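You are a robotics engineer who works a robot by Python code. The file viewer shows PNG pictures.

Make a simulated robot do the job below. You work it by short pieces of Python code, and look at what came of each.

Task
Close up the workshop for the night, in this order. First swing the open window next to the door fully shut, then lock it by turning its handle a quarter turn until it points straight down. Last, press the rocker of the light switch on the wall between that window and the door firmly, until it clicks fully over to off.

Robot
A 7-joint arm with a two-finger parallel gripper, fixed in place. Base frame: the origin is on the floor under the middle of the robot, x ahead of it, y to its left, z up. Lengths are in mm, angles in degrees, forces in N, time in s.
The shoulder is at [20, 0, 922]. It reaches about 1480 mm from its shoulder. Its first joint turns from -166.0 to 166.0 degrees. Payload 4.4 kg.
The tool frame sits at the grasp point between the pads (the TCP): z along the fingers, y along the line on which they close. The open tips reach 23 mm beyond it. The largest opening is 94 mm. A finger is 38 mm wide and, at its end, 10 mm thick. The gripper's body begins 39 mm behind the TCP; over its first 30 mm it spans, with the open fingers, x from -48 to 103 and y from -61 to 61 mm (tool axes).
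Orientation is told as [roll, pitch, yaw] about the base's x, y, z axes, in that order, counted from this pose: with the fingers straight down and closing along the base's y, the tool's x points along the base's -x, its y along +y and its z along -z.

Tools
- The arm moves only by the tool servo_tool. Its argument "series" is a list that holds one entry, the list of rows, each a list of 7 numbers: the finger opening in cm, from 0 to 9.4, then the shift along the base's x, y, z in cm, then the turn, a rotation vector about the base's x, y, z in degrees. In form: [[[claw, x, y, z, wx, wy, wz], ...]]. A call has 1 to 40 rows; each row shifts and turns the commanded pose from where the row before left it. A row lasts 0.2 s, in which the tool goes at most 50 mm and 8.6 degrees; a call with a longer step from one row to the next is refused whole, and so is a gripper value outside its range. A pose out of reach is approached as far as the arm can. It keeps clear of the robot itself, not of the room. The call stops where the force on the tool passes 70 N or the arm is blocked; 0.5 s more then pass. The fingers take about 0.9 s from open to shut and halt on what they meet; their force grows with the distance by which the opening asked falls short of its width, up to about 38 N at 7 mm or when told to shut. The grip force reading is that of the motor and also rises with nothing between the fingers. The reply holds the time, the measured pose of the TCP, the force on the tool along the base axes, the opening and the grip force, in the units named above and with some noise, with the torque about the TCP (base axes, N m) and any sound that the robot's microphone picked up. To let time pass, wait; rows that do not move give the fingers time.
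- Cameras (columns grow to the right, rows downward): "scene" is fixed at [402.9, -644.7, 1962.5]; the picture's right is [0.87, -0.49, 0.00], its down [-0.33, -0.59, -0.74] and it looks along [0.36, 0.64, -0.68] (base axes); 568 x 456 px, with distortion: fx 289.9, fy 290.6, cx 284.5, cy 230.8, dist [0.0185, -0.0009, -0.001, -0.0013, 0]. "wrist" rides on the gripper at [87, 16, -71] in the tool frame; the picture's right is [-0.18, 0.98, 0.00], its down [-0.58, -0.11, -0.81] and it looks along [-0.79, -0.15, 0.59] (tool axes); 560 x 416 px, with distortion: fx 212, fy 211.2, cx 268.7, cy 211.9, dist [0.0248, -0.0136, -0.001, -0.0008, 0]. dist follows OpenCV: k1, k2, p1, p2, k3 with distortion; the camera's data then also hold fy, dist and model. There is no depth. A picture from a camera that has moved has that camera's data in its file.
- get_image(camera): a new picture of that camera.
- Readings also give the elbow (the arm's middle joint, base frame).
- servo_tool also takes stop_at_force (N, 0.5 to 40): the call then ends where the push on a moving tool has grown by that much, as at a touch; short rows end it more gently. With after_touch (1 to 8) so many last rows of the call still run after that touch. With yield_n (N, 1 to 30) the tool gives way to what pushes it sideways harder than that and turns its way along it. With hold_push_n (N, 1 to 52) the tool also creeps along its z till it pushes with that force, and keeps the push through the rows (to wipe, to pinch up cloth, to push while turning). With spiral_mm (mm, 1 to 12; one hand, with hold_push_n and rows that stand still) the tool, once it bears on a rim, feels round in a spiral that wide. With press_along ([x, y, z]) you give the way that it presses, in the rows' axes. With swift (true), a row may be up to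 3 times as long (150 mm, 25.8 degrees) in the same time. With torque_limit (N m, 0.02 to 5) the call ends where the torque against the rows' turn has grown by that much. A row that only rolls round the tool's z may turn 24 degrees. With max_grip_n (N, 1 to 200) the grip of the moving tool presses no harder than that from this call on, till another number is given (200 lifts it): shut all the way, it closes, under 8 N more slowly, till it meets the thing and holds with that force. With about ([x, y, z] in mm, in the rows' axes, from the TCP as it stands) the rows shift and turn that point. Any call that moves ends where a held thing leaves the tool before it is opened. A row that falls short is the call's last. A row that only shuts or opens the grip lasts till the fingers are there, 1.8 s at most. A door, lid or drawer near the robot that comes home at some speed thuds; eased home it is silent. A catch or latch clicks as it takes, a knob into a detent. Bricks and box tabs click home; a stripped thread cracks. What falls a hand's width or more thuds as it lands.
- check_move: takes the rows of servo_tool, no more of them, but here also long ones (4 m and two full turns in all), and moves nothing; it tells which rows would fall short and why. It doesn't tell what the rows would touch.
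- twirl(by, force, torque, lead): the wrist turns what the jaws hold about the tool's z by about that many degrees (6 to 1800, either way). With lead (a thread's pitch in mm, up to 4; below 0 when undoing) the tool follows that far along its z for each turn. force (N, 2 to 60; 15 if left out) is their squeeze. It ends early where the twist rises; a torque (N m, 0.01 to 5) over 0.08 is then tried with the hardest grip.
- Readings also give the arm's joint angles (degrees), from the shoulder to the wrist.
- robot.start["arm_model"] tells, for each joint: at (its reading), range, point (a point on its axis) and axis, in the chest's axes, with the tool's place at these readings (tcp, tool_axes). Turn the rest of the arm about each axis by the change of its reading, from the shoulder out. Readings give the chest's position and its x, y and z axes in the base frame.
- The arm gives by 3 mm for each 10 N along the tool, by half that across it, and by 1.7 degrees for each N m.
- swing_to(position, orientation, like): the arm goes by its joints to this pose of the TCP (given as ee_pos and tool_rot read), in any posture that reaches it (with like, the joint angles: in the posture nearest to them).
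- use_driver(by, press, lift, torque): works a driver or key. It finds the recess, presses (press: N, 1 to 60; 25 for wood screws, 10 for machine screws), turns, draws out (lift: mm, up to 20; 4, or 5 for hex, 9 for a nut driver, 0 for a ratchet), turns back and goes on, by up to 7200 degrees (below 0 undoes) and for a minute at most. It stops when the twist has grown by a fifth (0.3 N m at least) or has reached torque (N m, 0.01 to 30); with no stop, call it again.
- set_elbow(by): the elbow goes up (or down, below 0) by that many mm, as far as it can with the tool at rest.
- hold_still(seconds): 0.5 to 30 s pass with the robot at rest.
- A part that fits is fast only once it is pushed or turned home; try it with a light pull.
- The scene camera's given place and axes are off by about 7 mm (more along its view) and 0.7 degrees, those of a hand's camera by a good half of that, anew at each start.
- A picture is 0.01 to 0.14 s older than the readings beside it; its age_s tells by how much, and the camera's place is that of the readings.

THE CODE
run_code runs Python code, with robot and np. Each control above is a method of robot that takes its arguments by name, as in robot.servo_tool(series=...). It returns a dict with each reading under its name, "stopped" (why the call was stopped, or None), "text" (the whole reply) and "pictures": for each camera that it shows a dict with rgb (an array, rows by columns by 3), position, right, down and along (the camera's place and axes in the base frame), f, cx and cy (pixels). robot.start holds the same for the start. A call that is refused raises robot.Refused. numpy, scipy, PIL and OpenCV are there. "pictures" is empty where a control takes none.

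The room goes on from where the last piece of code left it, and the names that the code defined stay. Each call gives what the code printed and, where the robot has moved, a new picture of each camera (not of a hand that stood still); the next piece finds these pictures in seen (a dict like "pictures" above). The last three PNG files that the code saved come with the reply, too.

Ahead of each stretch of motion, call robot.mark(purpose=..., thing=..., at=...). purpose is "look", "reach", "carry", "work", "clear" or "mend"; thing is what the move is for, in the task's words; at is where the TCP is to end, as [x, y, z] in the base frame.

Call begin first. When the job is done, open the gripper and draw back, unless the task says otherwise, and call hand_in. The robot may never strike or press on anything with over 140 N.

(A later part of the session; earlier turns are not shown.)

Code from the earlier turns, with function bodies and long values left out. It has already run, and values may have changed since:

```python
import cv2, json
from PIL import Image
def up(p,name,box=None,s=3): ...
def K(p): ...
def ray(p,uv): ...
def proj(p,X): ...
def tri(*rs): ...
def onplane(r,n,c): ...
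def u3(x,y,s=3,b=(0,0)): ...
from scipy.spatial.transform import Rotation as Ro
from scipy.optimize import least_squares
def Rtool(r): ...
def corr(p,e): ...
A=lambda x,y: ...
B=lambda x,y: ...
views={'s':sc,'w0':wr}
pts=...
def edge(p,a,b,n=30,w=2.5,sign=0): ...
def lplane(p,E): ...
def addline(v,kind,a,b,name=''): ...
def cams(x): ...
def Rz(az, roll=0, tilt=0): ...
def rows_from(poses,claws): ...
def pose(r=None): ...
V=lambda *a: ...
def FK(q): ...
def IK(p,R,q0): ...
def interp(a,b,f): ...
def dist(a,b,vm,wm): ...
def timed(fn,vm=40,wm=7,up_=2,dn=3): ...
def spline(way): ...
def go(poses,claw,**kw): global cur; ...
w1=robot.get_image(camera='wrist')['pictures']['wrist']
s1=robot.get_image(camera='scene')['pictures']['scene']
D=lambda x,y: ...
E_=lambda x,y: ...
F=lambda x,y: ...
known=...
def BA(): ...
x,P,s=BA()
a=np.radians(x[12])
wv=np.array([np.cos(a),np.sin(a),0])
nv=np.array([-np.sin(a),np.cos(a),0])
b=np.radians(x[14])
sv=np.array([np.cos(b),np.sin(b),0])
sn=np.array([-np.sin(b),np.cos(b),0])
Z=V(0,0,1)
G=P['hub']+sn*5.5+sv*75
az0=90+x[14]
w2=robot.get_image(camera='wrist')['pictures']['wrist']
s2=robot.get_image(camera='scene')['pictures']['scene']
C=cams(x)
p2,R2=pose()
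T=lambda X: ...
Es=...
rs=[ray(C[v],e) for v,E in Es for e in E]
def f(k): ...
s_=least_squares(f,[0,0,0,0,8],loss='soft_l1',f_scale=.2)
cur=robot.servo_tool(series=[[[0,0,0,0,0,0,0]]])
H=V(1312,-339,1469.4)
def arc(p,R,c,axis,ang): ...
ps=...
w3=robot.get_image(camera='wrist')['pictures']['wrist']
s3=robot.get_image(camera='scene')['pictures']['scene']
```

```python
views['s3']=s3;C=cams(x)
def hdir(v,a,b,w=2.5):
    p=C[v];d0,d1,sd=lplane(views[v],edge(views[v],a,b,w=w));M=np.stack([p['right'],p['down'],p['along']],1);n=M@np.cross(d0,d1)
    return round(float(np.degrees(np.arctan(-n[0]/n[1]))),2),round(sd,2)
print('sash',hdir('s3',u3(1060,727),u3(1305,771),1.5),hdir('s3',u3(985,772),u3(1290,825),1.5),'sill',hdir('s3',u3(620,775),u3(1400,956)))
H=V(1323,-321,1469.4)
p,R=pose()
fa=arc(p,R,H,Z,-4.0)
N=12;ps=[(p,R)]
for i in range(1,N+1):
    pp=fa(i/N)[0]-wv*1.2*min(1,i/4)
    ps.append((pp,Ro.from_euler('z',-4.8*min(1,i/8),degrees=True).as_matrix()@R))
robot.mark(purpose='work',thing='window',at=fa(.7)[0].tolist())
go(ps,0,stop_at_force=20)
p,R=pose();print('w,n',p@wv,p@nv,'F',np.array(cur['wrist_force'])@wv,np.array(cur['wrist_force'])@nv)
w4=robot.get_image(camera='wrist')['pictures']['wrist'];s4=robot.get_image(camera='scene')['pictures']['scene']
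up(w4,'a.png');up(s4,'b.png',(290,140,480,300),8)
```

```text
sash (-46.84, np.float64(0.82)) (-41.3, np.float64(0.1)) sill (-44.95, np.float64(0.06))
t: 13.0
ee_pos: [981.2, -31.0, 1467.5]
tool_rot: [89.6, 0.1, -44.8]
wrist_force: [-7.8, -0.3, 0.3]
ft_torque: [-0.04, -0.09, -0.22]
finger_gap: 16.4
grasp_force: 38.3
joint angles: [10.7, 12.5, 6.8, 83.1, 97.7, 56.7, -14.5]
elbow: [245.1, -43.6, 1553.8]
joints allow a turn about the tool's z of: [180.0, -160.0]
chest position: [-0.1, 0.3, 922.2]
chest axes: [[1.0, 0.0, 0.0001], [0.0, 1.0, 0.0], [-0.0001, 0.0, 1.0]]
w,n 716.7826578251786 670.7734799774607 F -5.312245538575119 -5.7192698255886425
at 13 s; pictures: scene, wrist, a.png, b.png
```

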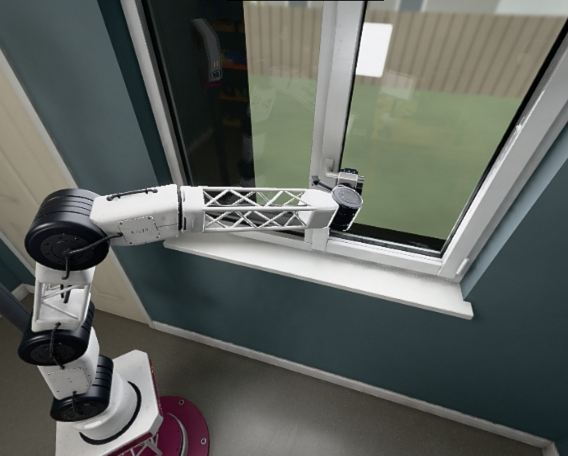

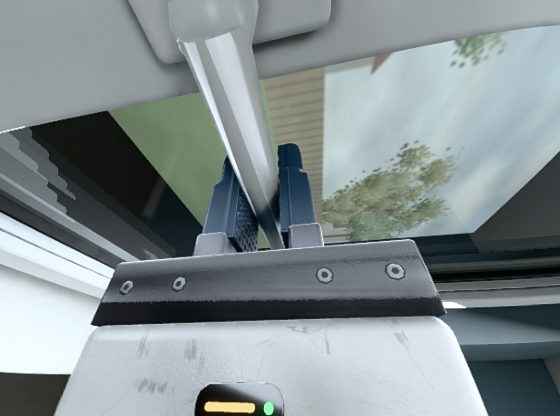

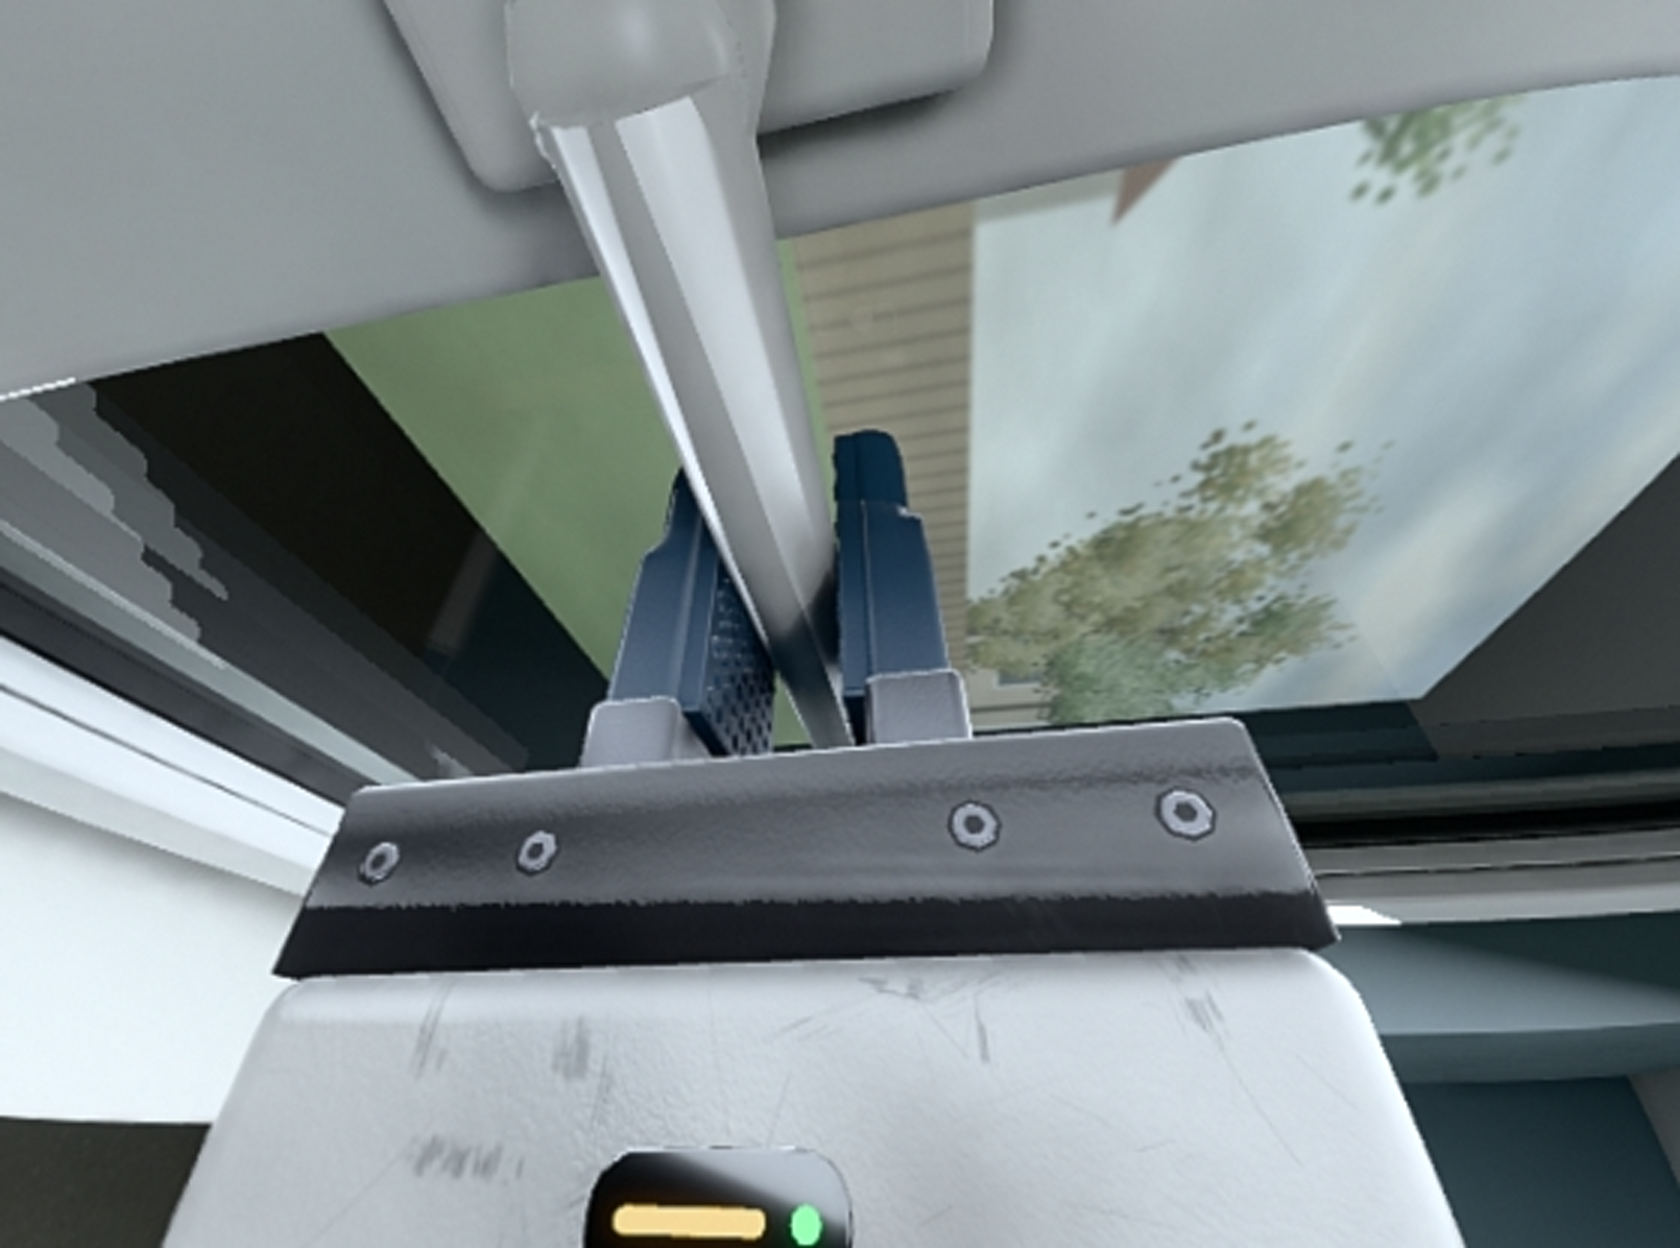

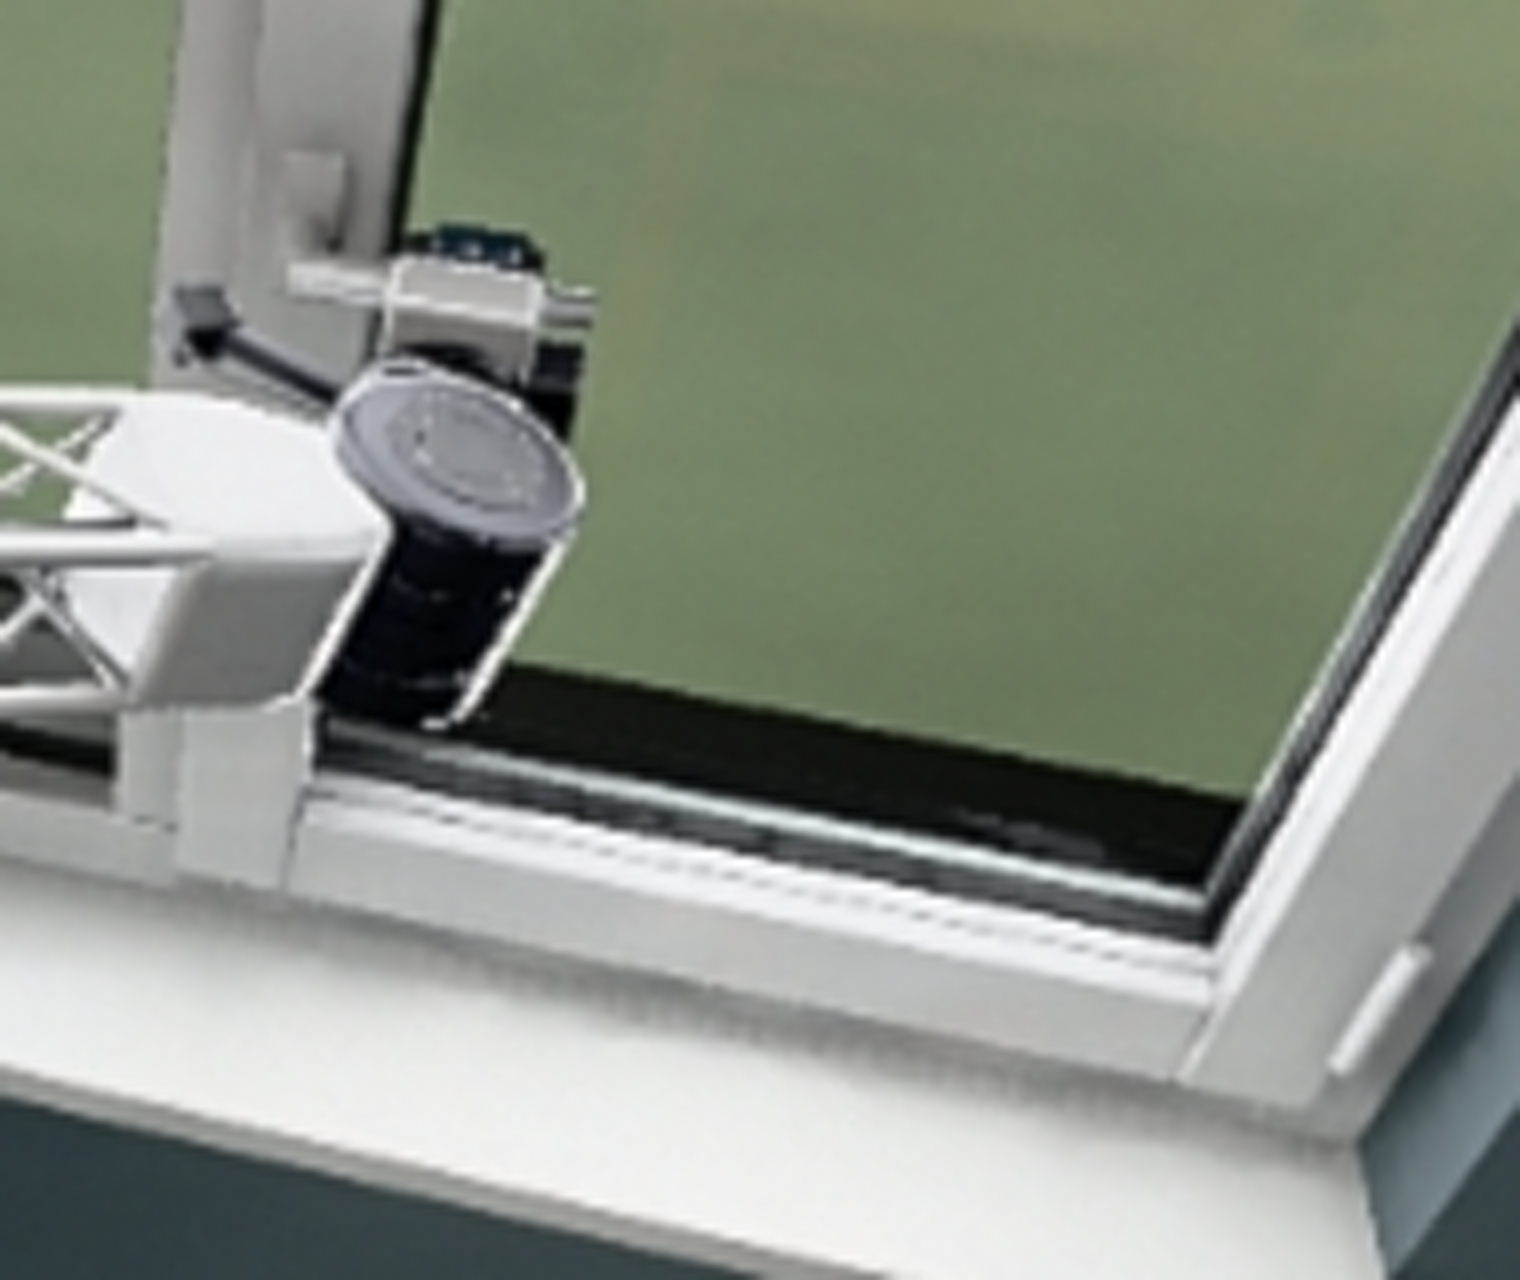

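```python
views['s4']=s4;C=cams(x)
print('sash',hdir('s4',u3(330,775,8,(290,140)),u3(1190,945,8,(290,140)),1.5))
p,R=pose()
ps=[(p+nv*1.5*i-wv*.8*min(1,i/3),Ro.from_euler('z',-.3*min(1,i/3),degrees=True).as_matrix()@R) for i in range(10)]
robot.mark(purpose='work',thing='window',at=(p+nv*4).tolist())
go(ps,0,stop_at_force=20)
def rep():
    p,R=pose();Fc=np.array(cur['wrist_force']);Tq=np.array(cur['ft_torque'])
    print('w,n,z',V(p@wv,p@nv,p[2]),'F',V(Fc@wv,Fc@nv,Fc[2]),'Ftool',R.T@Fc,'Ttool',R.T@Tq)
rep()
```

```text
sash (-44.93, np.float64(0.1))
t: 14.8
ee_pos: [981.4, -30.9, 1467.5]
tool_rot: [89.6, 0.1, -44.8]
wrist_force: [0.2, -2.0, 0.3]
ft_torque: [0.01, -0.03, -0.65]
finger_gap: 16.4
grasp_force: 38.1
joint angles: [10.7, 12.5, 6.9, 83.0, 97.7, 56.8, -14.5]
elbow: [245.1, -43.6, 1553.8]
joints allow a turn about the tool's z of: [180.0, -160.0]
chest position: [-0.0, 0.3, 922.2]
chest axes: [[1.0, 0.0, 0.0], [0.0, 1.0, 0.0], [0.0, 0.0, 1.0]]
stopped in row 6: the force on the tool changed by as much as was asked; the commanded pose now lies on the row's line, as far along as the tool got
w,n,z [ 716.85  670.99 1467.5 ] F [ 1.55 -1.28  0.3 ] Ftool [-1.55  0.29 -1.28] Ttool [-0.03 -0.65 -0.01]
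at 15 s; pictures: scene, wrist
```

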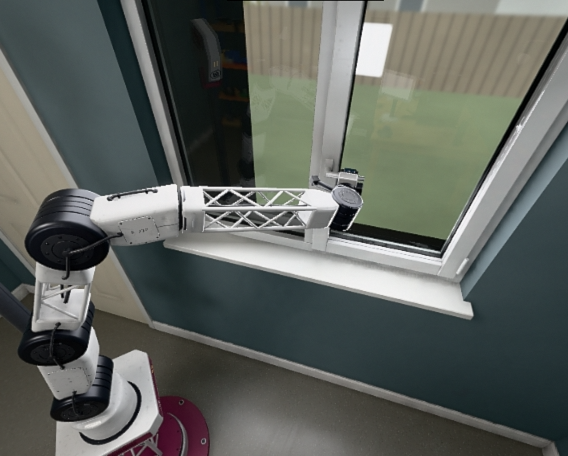

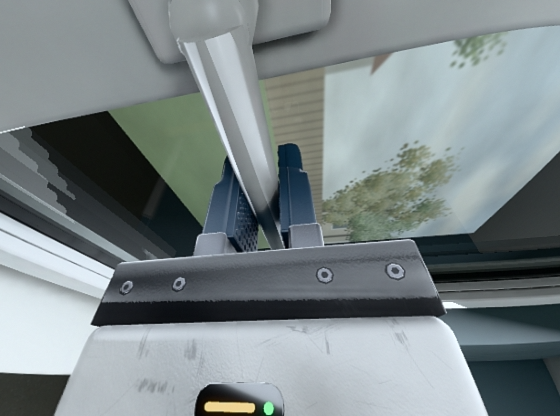

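```python
p,R=pose()
hub=p+R@[76.3,1.6,0];print('hub',hub,hub@wv)
ps=timed(arc(p,R,hub,nv,90),vm=5.0,wm=7,up_=1,dn=2)
ps=[(q[0]+nv*3*min(1,i/2),q[1]@Ro.from_euler('y',-.8*min(1,i/2),degrees=True).as_matrix()) for i,q in enumerate(ps)]
print(len(ps),ps[-1][0])
robot.mark(purpose='work',thing='window handle',at=ps[-1][0].tolist())
go(ps,0,stop_at_force=38);rep()
w5=robot.get_image(camera='wrist')['pictures']['wrist'];s5=robot.get_image(camera='scene')['pictures']['scene']
up(w5,'a.png');up(s5,'b.png',(270,130,400,270),8)
```

```text
hub [ 927.27   22.87 1469.23] 640.5567288573251
27 [ 928.26   26.31 1392.94]
t: 20.3
ee_pos: [931.6, 20.1, 1396.3]
tool_rot: [3.1, 89.6, -131.9]
wrist_force: [17.1, -25.0, 10.3]
ft_torque: [-0.05, 0.06, 0.04]
finger_gap: 16.4
grasp_force: 37.8
joint angles: [7.6, 8.9, 6.7, 94.7, 104.2, 55.2, 65.4]
elbow: [210.7, -25.7, 1568.6]
joints allow a turn about the tool's z of: [100.0, -240.0]
chest position: [0.1, 0.1, 922.2]
chest axes: [[1.0, -0.0001, -0.0001], [0.0001, 1.0, 0.0003], [0.0001, -0.0003, 1.0]]
heard: thud
w,n,z [ 645.58  671.95 1396.3 ] F [29.76 -5.63 10.3 ] Ftool [10.25 29.77 -5.66] Ttool [ 0.04 -0.08  0.01]
at 20 s; pictures: scene, wrist, a.png, b.png
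```

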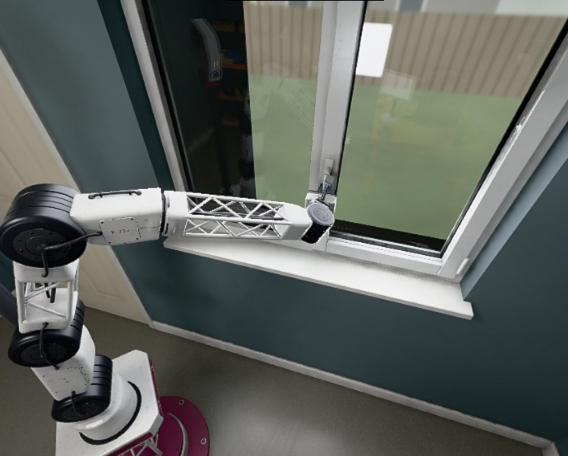

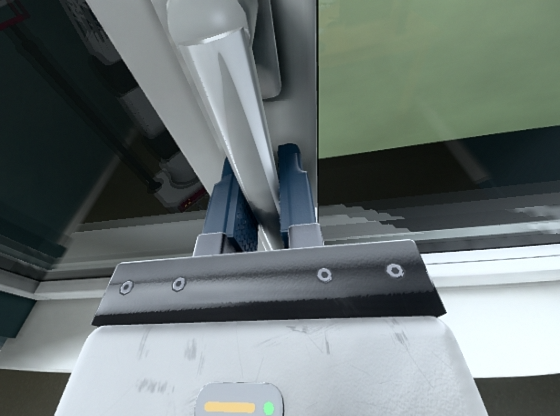

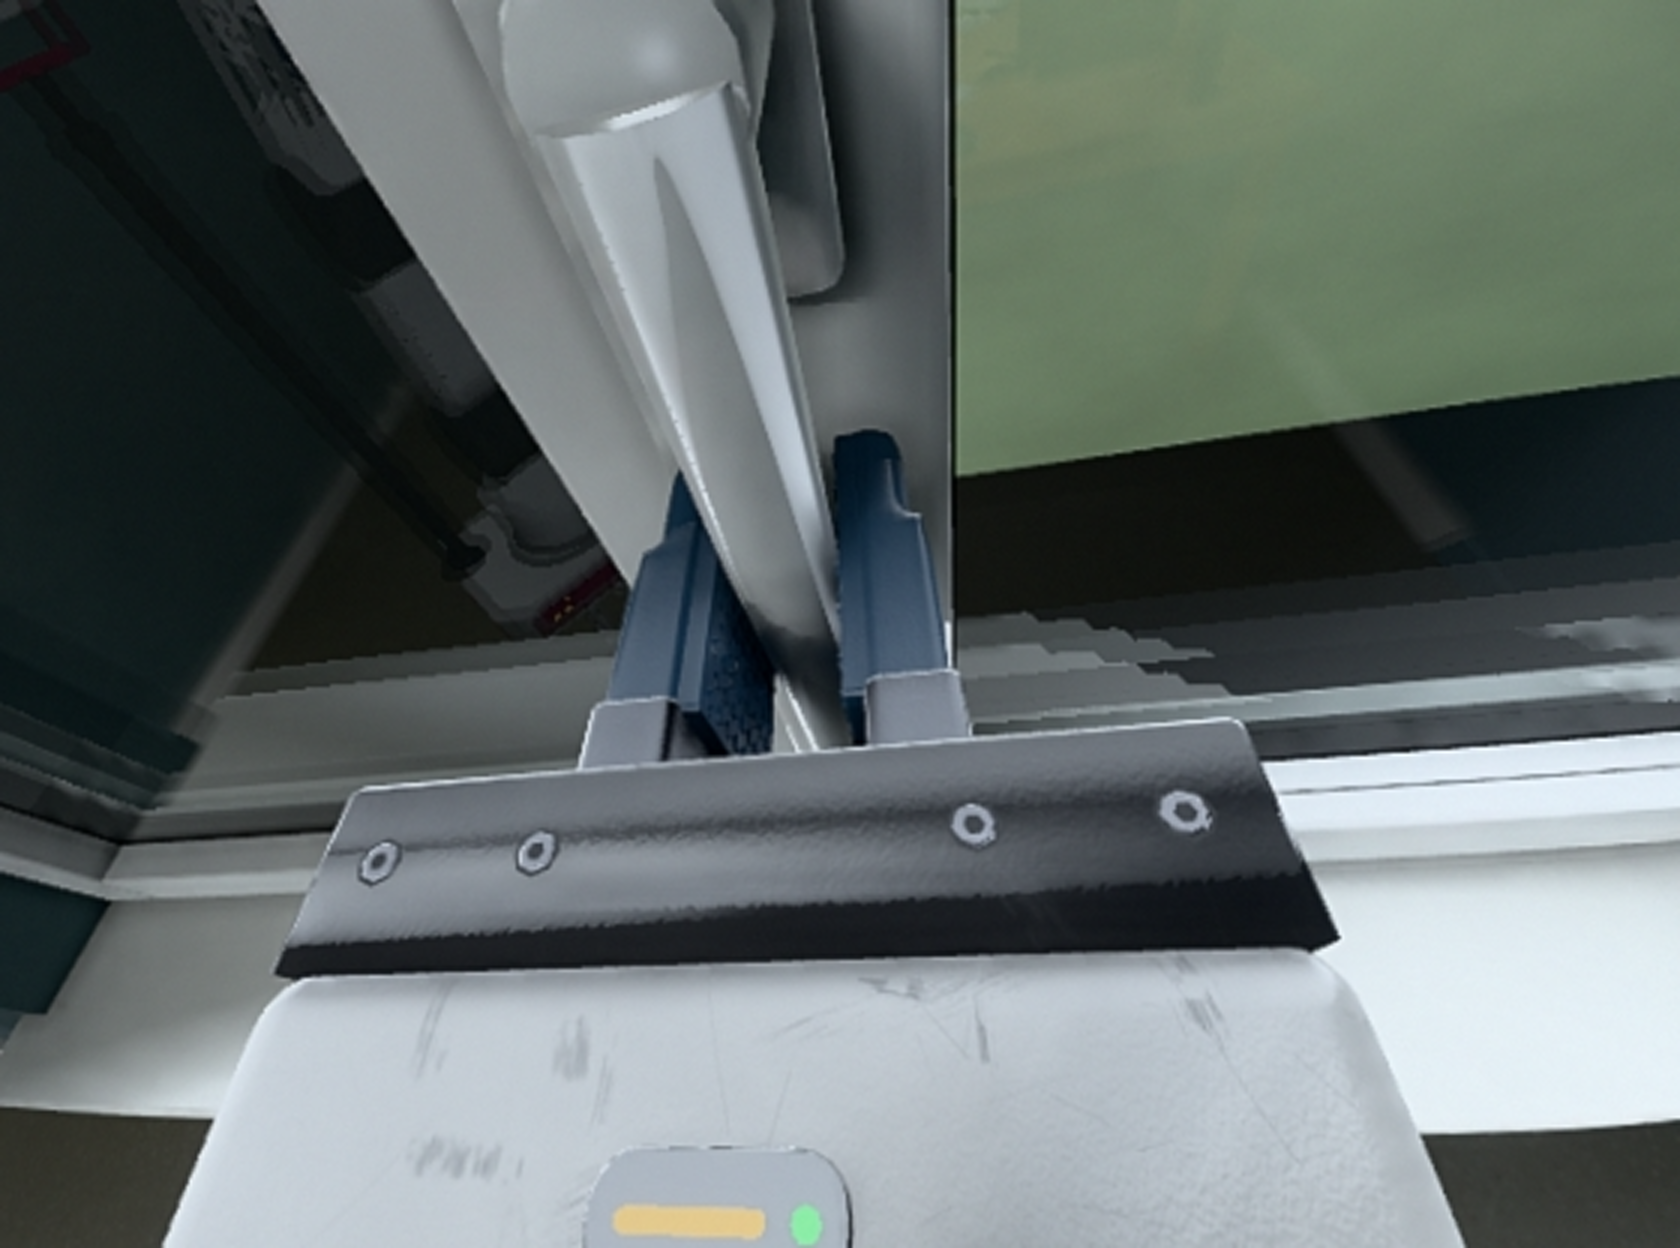

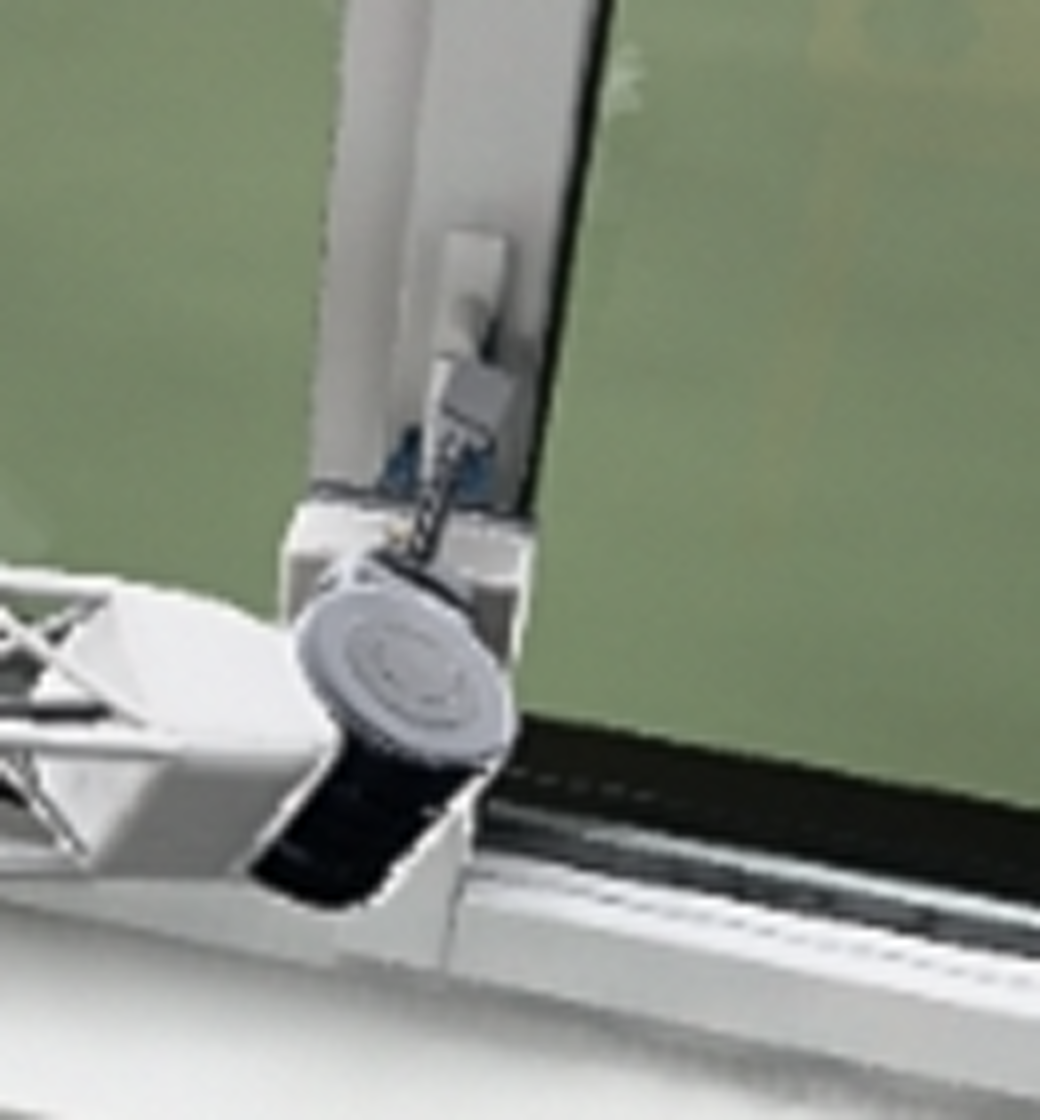

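```python
views['w5']=w5;views['w4']=w4;C=cams(x)
p,R=pose();print('tool x',R[:,0]@wv*57.3,R[:,0]@nv*57.3,'z az',np.degrees(np.arctan2(R[1,2],R[0,2])))
def pn(v,a,b,w=2.):
    q=C[v];d0,d1,sd=lplane(views[v],edge(views[v],a,b,w=w));M=np.stack([q['right'],q['down'],q['along']],1);n=M@np.cross(d0,d1);return n/np.linalg.norm(n),sd
for nm,a_,b_ in [('stile R',(950,20),(950,420)),('mull L',(275,25),(620,565)),('lever R',(760,170),(785,290)),('lever R2',(790,310),(828,520)),('lever L',(697,505),(755,635))]:
    n,sd=pn('w5',u3(*a_),u3(*b_));d=np.cross(n,nv);d/=d[2];print(nm,np.degrees(np.arctan(d@wv)),sd)
up(s1,'a.png',(100,185,150,230),24)
print('mull n',P['mull']@nv,'rev',P['rev']@nv,P['ear']@nv)
for q in [(337,594),(385,603),(405,651),(355,641),(367,625),(497,722),(512,703),(523,708),(556,672),(300,690)]:
    X=onplane(ray(C['s'],u3(*q)),nv,640);print(q,X,X@wv)
```

```text
tool x -0.021008662100316683 0.3994741654507197 z az 44.99992460070029
stile R -0.8072399265823734 0.6591990338709192
mull L 0.14448640962590076 0.05102420947899393
lever R 0.5670080875641625 0.048948784345846125
lever R2 0.5917539727564837 0.07112239184050086
lever L -1.3581219387058405 0.1730462970909416
mull n 740.7748548274269 rev 634.9464443677008 635.9035784024304
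(337, 594) [ 255.69  648.79 1193.99] -276.96149218529547
(385, 603) [ 314.12  590.55 1195.85] -194.4679207718174
(405, 651) [ 313.2   591.47 1106.13] -195.76538906270068
(355, 641) [ 249.71  654.75 1104.21] -285.40863330839164
(367, 625) [ 276.9   627.65 1143.86] -247.01651212981847
(497, 722) [401.1  503.83 991.86] -71.64145934647793
(512, 703) [ 430.48  474.54 1043.76] -30.154279041408394
(523, 708) [ 442.83  462.24 1038.07] -12.727267853495253
(556, 672) [ 498.77  406.47 1130.47] 66.26870568743342
(300, 690) [127.75 776.33 958.13] -457.6135278417688
at 20 s; pictures: a.png
```

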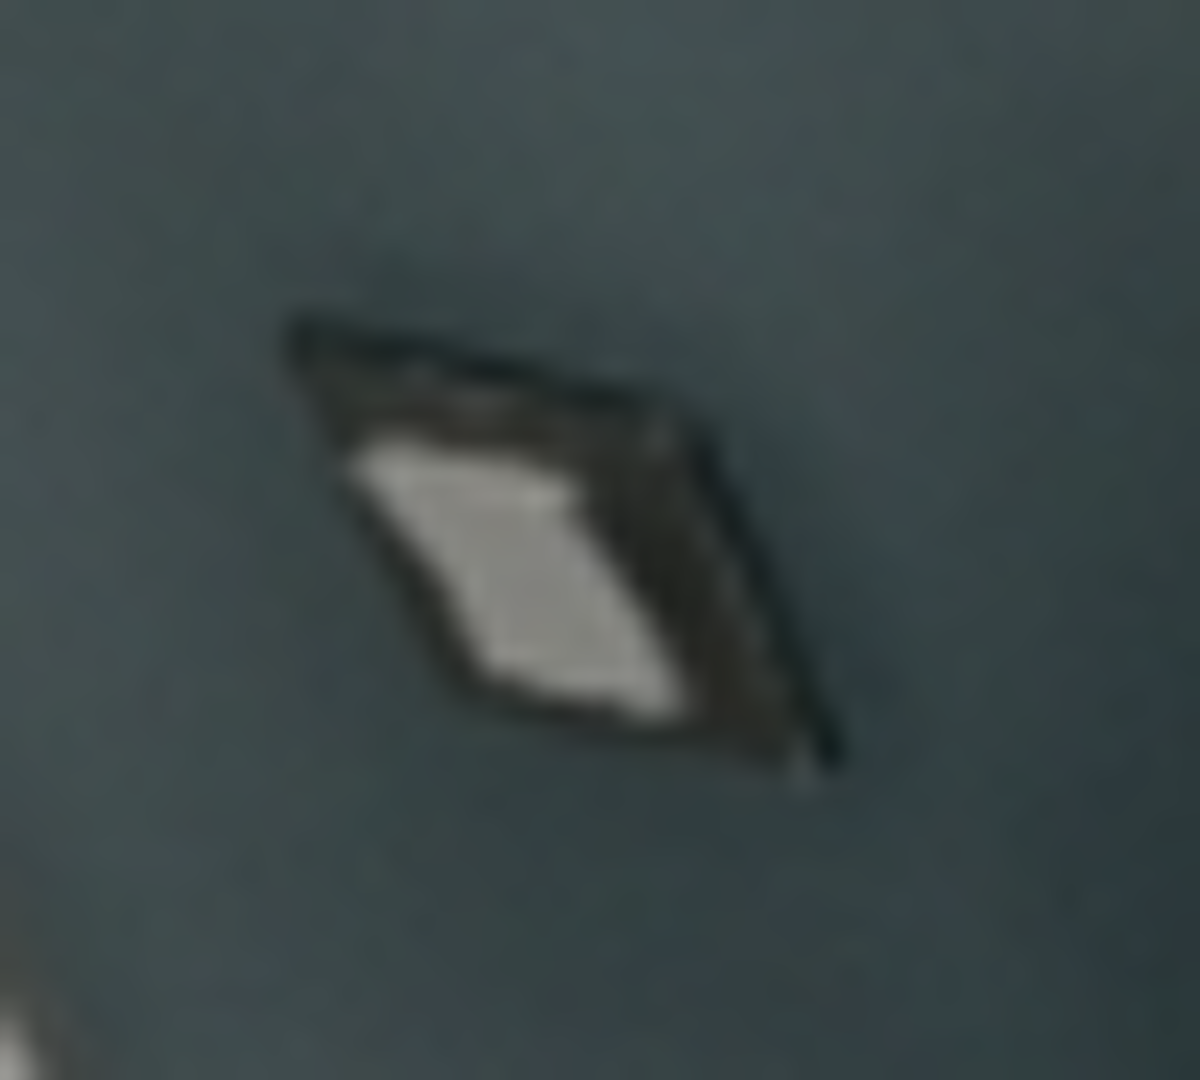

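```python
def W(w,n,z): return wv*w+nv*n+Z*z
def mirror(r,c=765):
    X=onplane(r,nv,c);d=r[1]-2*(r[1]@nv)*nv;return X,d
for z in (800,1000,1200,1400): print('mast',onplane(ray(C['s'],u3(40,935)),Z,z),onplane(mirror(ray(C['s'],u3(655,420))),Z,z))
for z in (1400,1600,1700,1800): print('pendant',onplane(mirror(ray(C['s'],u3(640,250))),Z,z))
print('base refl',onplane(mirror(ray(C['s'],u3(748,585))),Z,700))
q0=np.array(cur['joint angles']);p,R=pose()
def sim(ps,q0,show=True):
    q=q0.copy();out=[]
    for i,(a_,b_) in enumerate(zip(ps[:-1],ps[1:])):
        for f in (.5,1): q,e=IK(*interp(a_,b_,f),q)
        pp=FK(q)[2];fd=pp[5]-pp[4];fd/=np.linalg.norm(fd);out.append(q)
        if show: print(i,np.round([b_[0]@wv,b_[0]@nv,b_[0][2]]),np.round(q),'err',round(e,1),'fore az/pitch',np.round([np.degrees(np.arctan2(fd[1],fd[0])),-np.degrees(np.arcsin(fd[2]))]),'tilt',round(-np.degrees(np.arcsin(b_[1][2,2]))),'elb',np.round(pp[3]))
    return np.array(out)
way=[(p,R),(W(640,605,1396),Rz(45,90,2)),(W(520,540,1375),Rz(45,90,10)),(W(0,500,1235),Rz(45,90,38)),(W(-200,510,1185),Rz(45,90,25))]
ps=timed(spline(way));Q=sim(ps,q0)
r=robot.check_move(series=[rows_from(ps,4)]);print(r.keys(),r['text'])
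```

```text
mast [-282.79  577.3   800.  ] [-769.94  -19.52  800.  ]
mast [-163.03  366.66 1000.  ] [-338.75  100.95 1000.  ]
mast [ -43.27  156.01 1200.  ] [  92.43  221.42 1200.  ]
mast [  76.49  -54.63 1400.  ] [ 523.61  341.9  1400.  ]
pendant [-287.27   92.17 1400.  ]
pendant [ 435.88  302.56 1600.  ]
pendant [ 797.46  407.76 1700.  ]
pendant [1159.03  512.95 1800.  ]
base refl [ 19.09  28.28 700.  ]
0 [ 646.  659. 1397.] [  8.   8.   7.  95. 104.  56.  66.] err 0.0 fore az/pitch [-8. 20.] tilt 1 elb [ 202.  -27. 1570.]
1 [ 646.  633. 1397.] [ 10.   7.   7.  97. 103.  57.  66.] err 0.0 fore az/pitch [-10.  21.] tilt 1 elb [ 187.  -29. 1574.]
2 [ 635.  596. 1395.] [ 12.   4.   7. 100. 101.  58.  67.] err 0.0 fore az/pitch [-12.  21.] tilt 2 elb [ 158.  -29. 1581.]
3 [ 607.  570. 1391.] [ 12.   1.   7. 103.  99.  58.  67.] err 0.0 fore az/pitch [-12.  22.] tilt 4 elb [ 122.  -22. 1587.]
4 [ 571.  554. 1385.] [ 12.  -2.   7. 107.  97.  57.  68.] err 0.0 fore az/pitch [-12.  22.] tilt 7 elb [  87.  -14. 1592.]
5 [ 534.  543. 1378.] [ 11.  -5.   7. 110.  95.  55.  69.] err 0.0 fore az/pitch [-11.  22.] tilt 9 elb [  52.   -6. 1595.]
6 [ 497.  535. 1370.] [  9.  -8.   7. 113.  92.  53.  71.] err 0.0 fore az/pitch [-9. 22.] tilt 12 elb [  18.    0. 1596.]
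7 [ 459.  527. 1362.] [  7. -11.   7. 116.  89.  50.  73.] err 0.0 fore az/pitch [-7. 22.] tilt 14 elb [ -16.    5. 1595.]
8 [ 422.  520. 1354.] [  5. -13.   6. 119.  86.  47.  76.] err 0.0 fore az/pitch [-5. 22.] tilt 17 elb [ -49.    6. 1593.]
9 [ 384.  514. 1345.] [  3. -16.   6. 121.  82.  44.  80.] err 0.0 fore az/pitch [-3. 21.] tilt 21 elb [ -80.    5. 1589.]
10 [ 347.  509. 1335.] [ -0. -18.   5. 124.  78.  41.  85.] err 0.0 fore az/pitch [ 0. 21.] tilt 24 elb [-110.   -0. 1584.]
11 [ 309.  505. 1325.] [ -4. -20.   5. 126.  72.  38.  90.] err 0.0 fore az/pitch [ 4. 21.] tilt 27 elb [-136.  -10. 1579.]
12 [ 272.  501. 1314.] [ -7. -22.   4. 128.  67.  35.  97.] err 0.0 fore az/pitch [ 7. 20.] tilt 30 elb [-159.  -24. 1573.]
13 [ 234.  499. 1303.] [-12. -23.   3. 130.  60.  32. 104.] err 0.0 fore az/pitch [12. 20.] tilt 33 elb [-177.  -42. 1568.]
14 [ 196.  498. 1292.] [-17. -24.   2. 132.  53.  29. 113.] err 0.0 fore az/pitch [17. 20.] tilt 35 elb [-189.  -63. 1563.]
15 [ 159.  497. 1281.] [-22. -25.   1. 134.  45.  26. 123.] err 0.0 fore az/pitch [22. 20.] tilt 37 elb [-194.  -87. 1559.]
16 [ 121.  497. 1270.] [-28. -25.   0. 136.  37.  23. 135.] err 0.0 fore az/pitch [28. 21.] tilt 38 elb [-193. -112. 1556.]
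17 [  84.  497. 1259.] [-34. -25.  -0. 137.  26.  20. 148.] err 0.0 fore az/pitch [34. 22.] tilt 39 elb [-184. -136. 1554.]
18 [  46.  498. 1248.] [-40. -25.  -1. 138.  14.  17. 164.] err 0.0 fore az/pitch [40. 23.] tilt 39 elb [-169. -158. 1554.]
19 [   9.  500. 1237.] [-45. -21.  -8. 143.   8.  14. 172.] err 6.9 fore az/pitch [45. 24.] tilt 38 elb [-153. -171. 1557.]
20 [ -29.  501. 1227.] [-48. -20.  -8. 145.  10.  10. 172.] err 19.0 fore az/pitch [48. 26.] tilt 37 elb [-137. -176. 1559.]
21 [ -67.  503. 1217.] [-52. -19.  -8. 146.  12.   5. 172.] err 30.3 fore az/pitch [52. 28.] tilt 34 elb [-118. -177. 1563.]
22 [-105.  505. 1208.] [-64. -18.  -8. 146. 101. -17.  89.] err 0.0 fore az/pitch [64. 30.] tilt 32 elb [ -68. -184. 1570.]
23 [-143.  507. 1199.] [-70. -16.  -7. 145.  88. -22. 105.] err 0.0 fore az/pitch [70. 32.] tilt 29 elb [ -41. -170. 1577.]
24 [-171.  508. 1192.] [-74. -15.  -6. 145.  82. -26. 114.] err 0.0 fore az/pitch [74. 34.] tilt 27 elb [ -24. -153. 1583.]
25 [-190.  509. 1187.] [-76. -13.  -6. 145.  79. -29. 118.] err 0.0 fore az/pitch [76. 35.] tilt 26 elb [ -13. -139. 1586.]
26 [-200.  510. 1185.] [-78. -13.  -5. 144.  78. -30. 119.] err 0.0 fore az/pitch [78. 36.] tilt 25 elb [  -9. -132. 1588.]
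dict_keys(['stopped', 'text', 'would fall short', 'pictures']) would fall short: row 20, 21, 22, 23, 24, 25, 26 (row 20: joint 7 at its end (1 is at the shoulder); short by 17.0 mm and 1.0 degrees; another posture of the arm reaches the last pose)
at 20 s; pictures: scene, wrist
```

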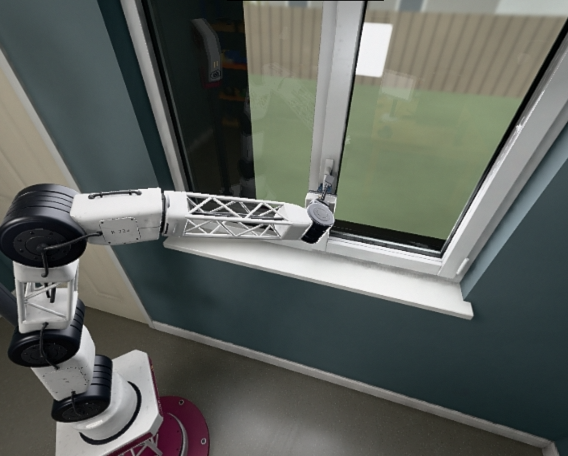

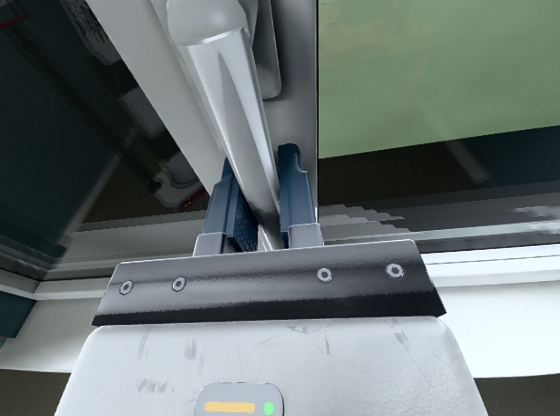

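```python
def avg(cam,n=6):
    ims=[robot.get_image(camera=cam)['pictures'][cam] for i in range(n)]
    q=dict(ims[-1]);q['f32']=np.mean([i['rgb'].astype(float) for i in ims],0);q['rgb']=q['f32'].round().astype(np.uint8)
    for k in ('position','right','down','along'): q[k]=np.mean([i[k] for i in ims],0)
    return q
def bright(q,name,box,s,g=3.5):
    im=q.get('f32',q['rgb'].astype(float))[box[1]:box[3],box[0]:box[2]]
    im=cv2.resize(im,None,fx=s,fy=s,interpolation=cv2.INTER_CUBIC)
    Image.fromarray(np.clip(im*g,0,255).astype(np.uint8)).save(name)
bright(s3,'a.png',(160,0,280,220),6,3.5)
bright(w5,'b.png',(0,0,220,230),6,3.5)
bright(s5,'c.png',(0,240,220,456),6,1.8)
```

```text
at 20 s; pictures: a.png, b.png, c.png
```

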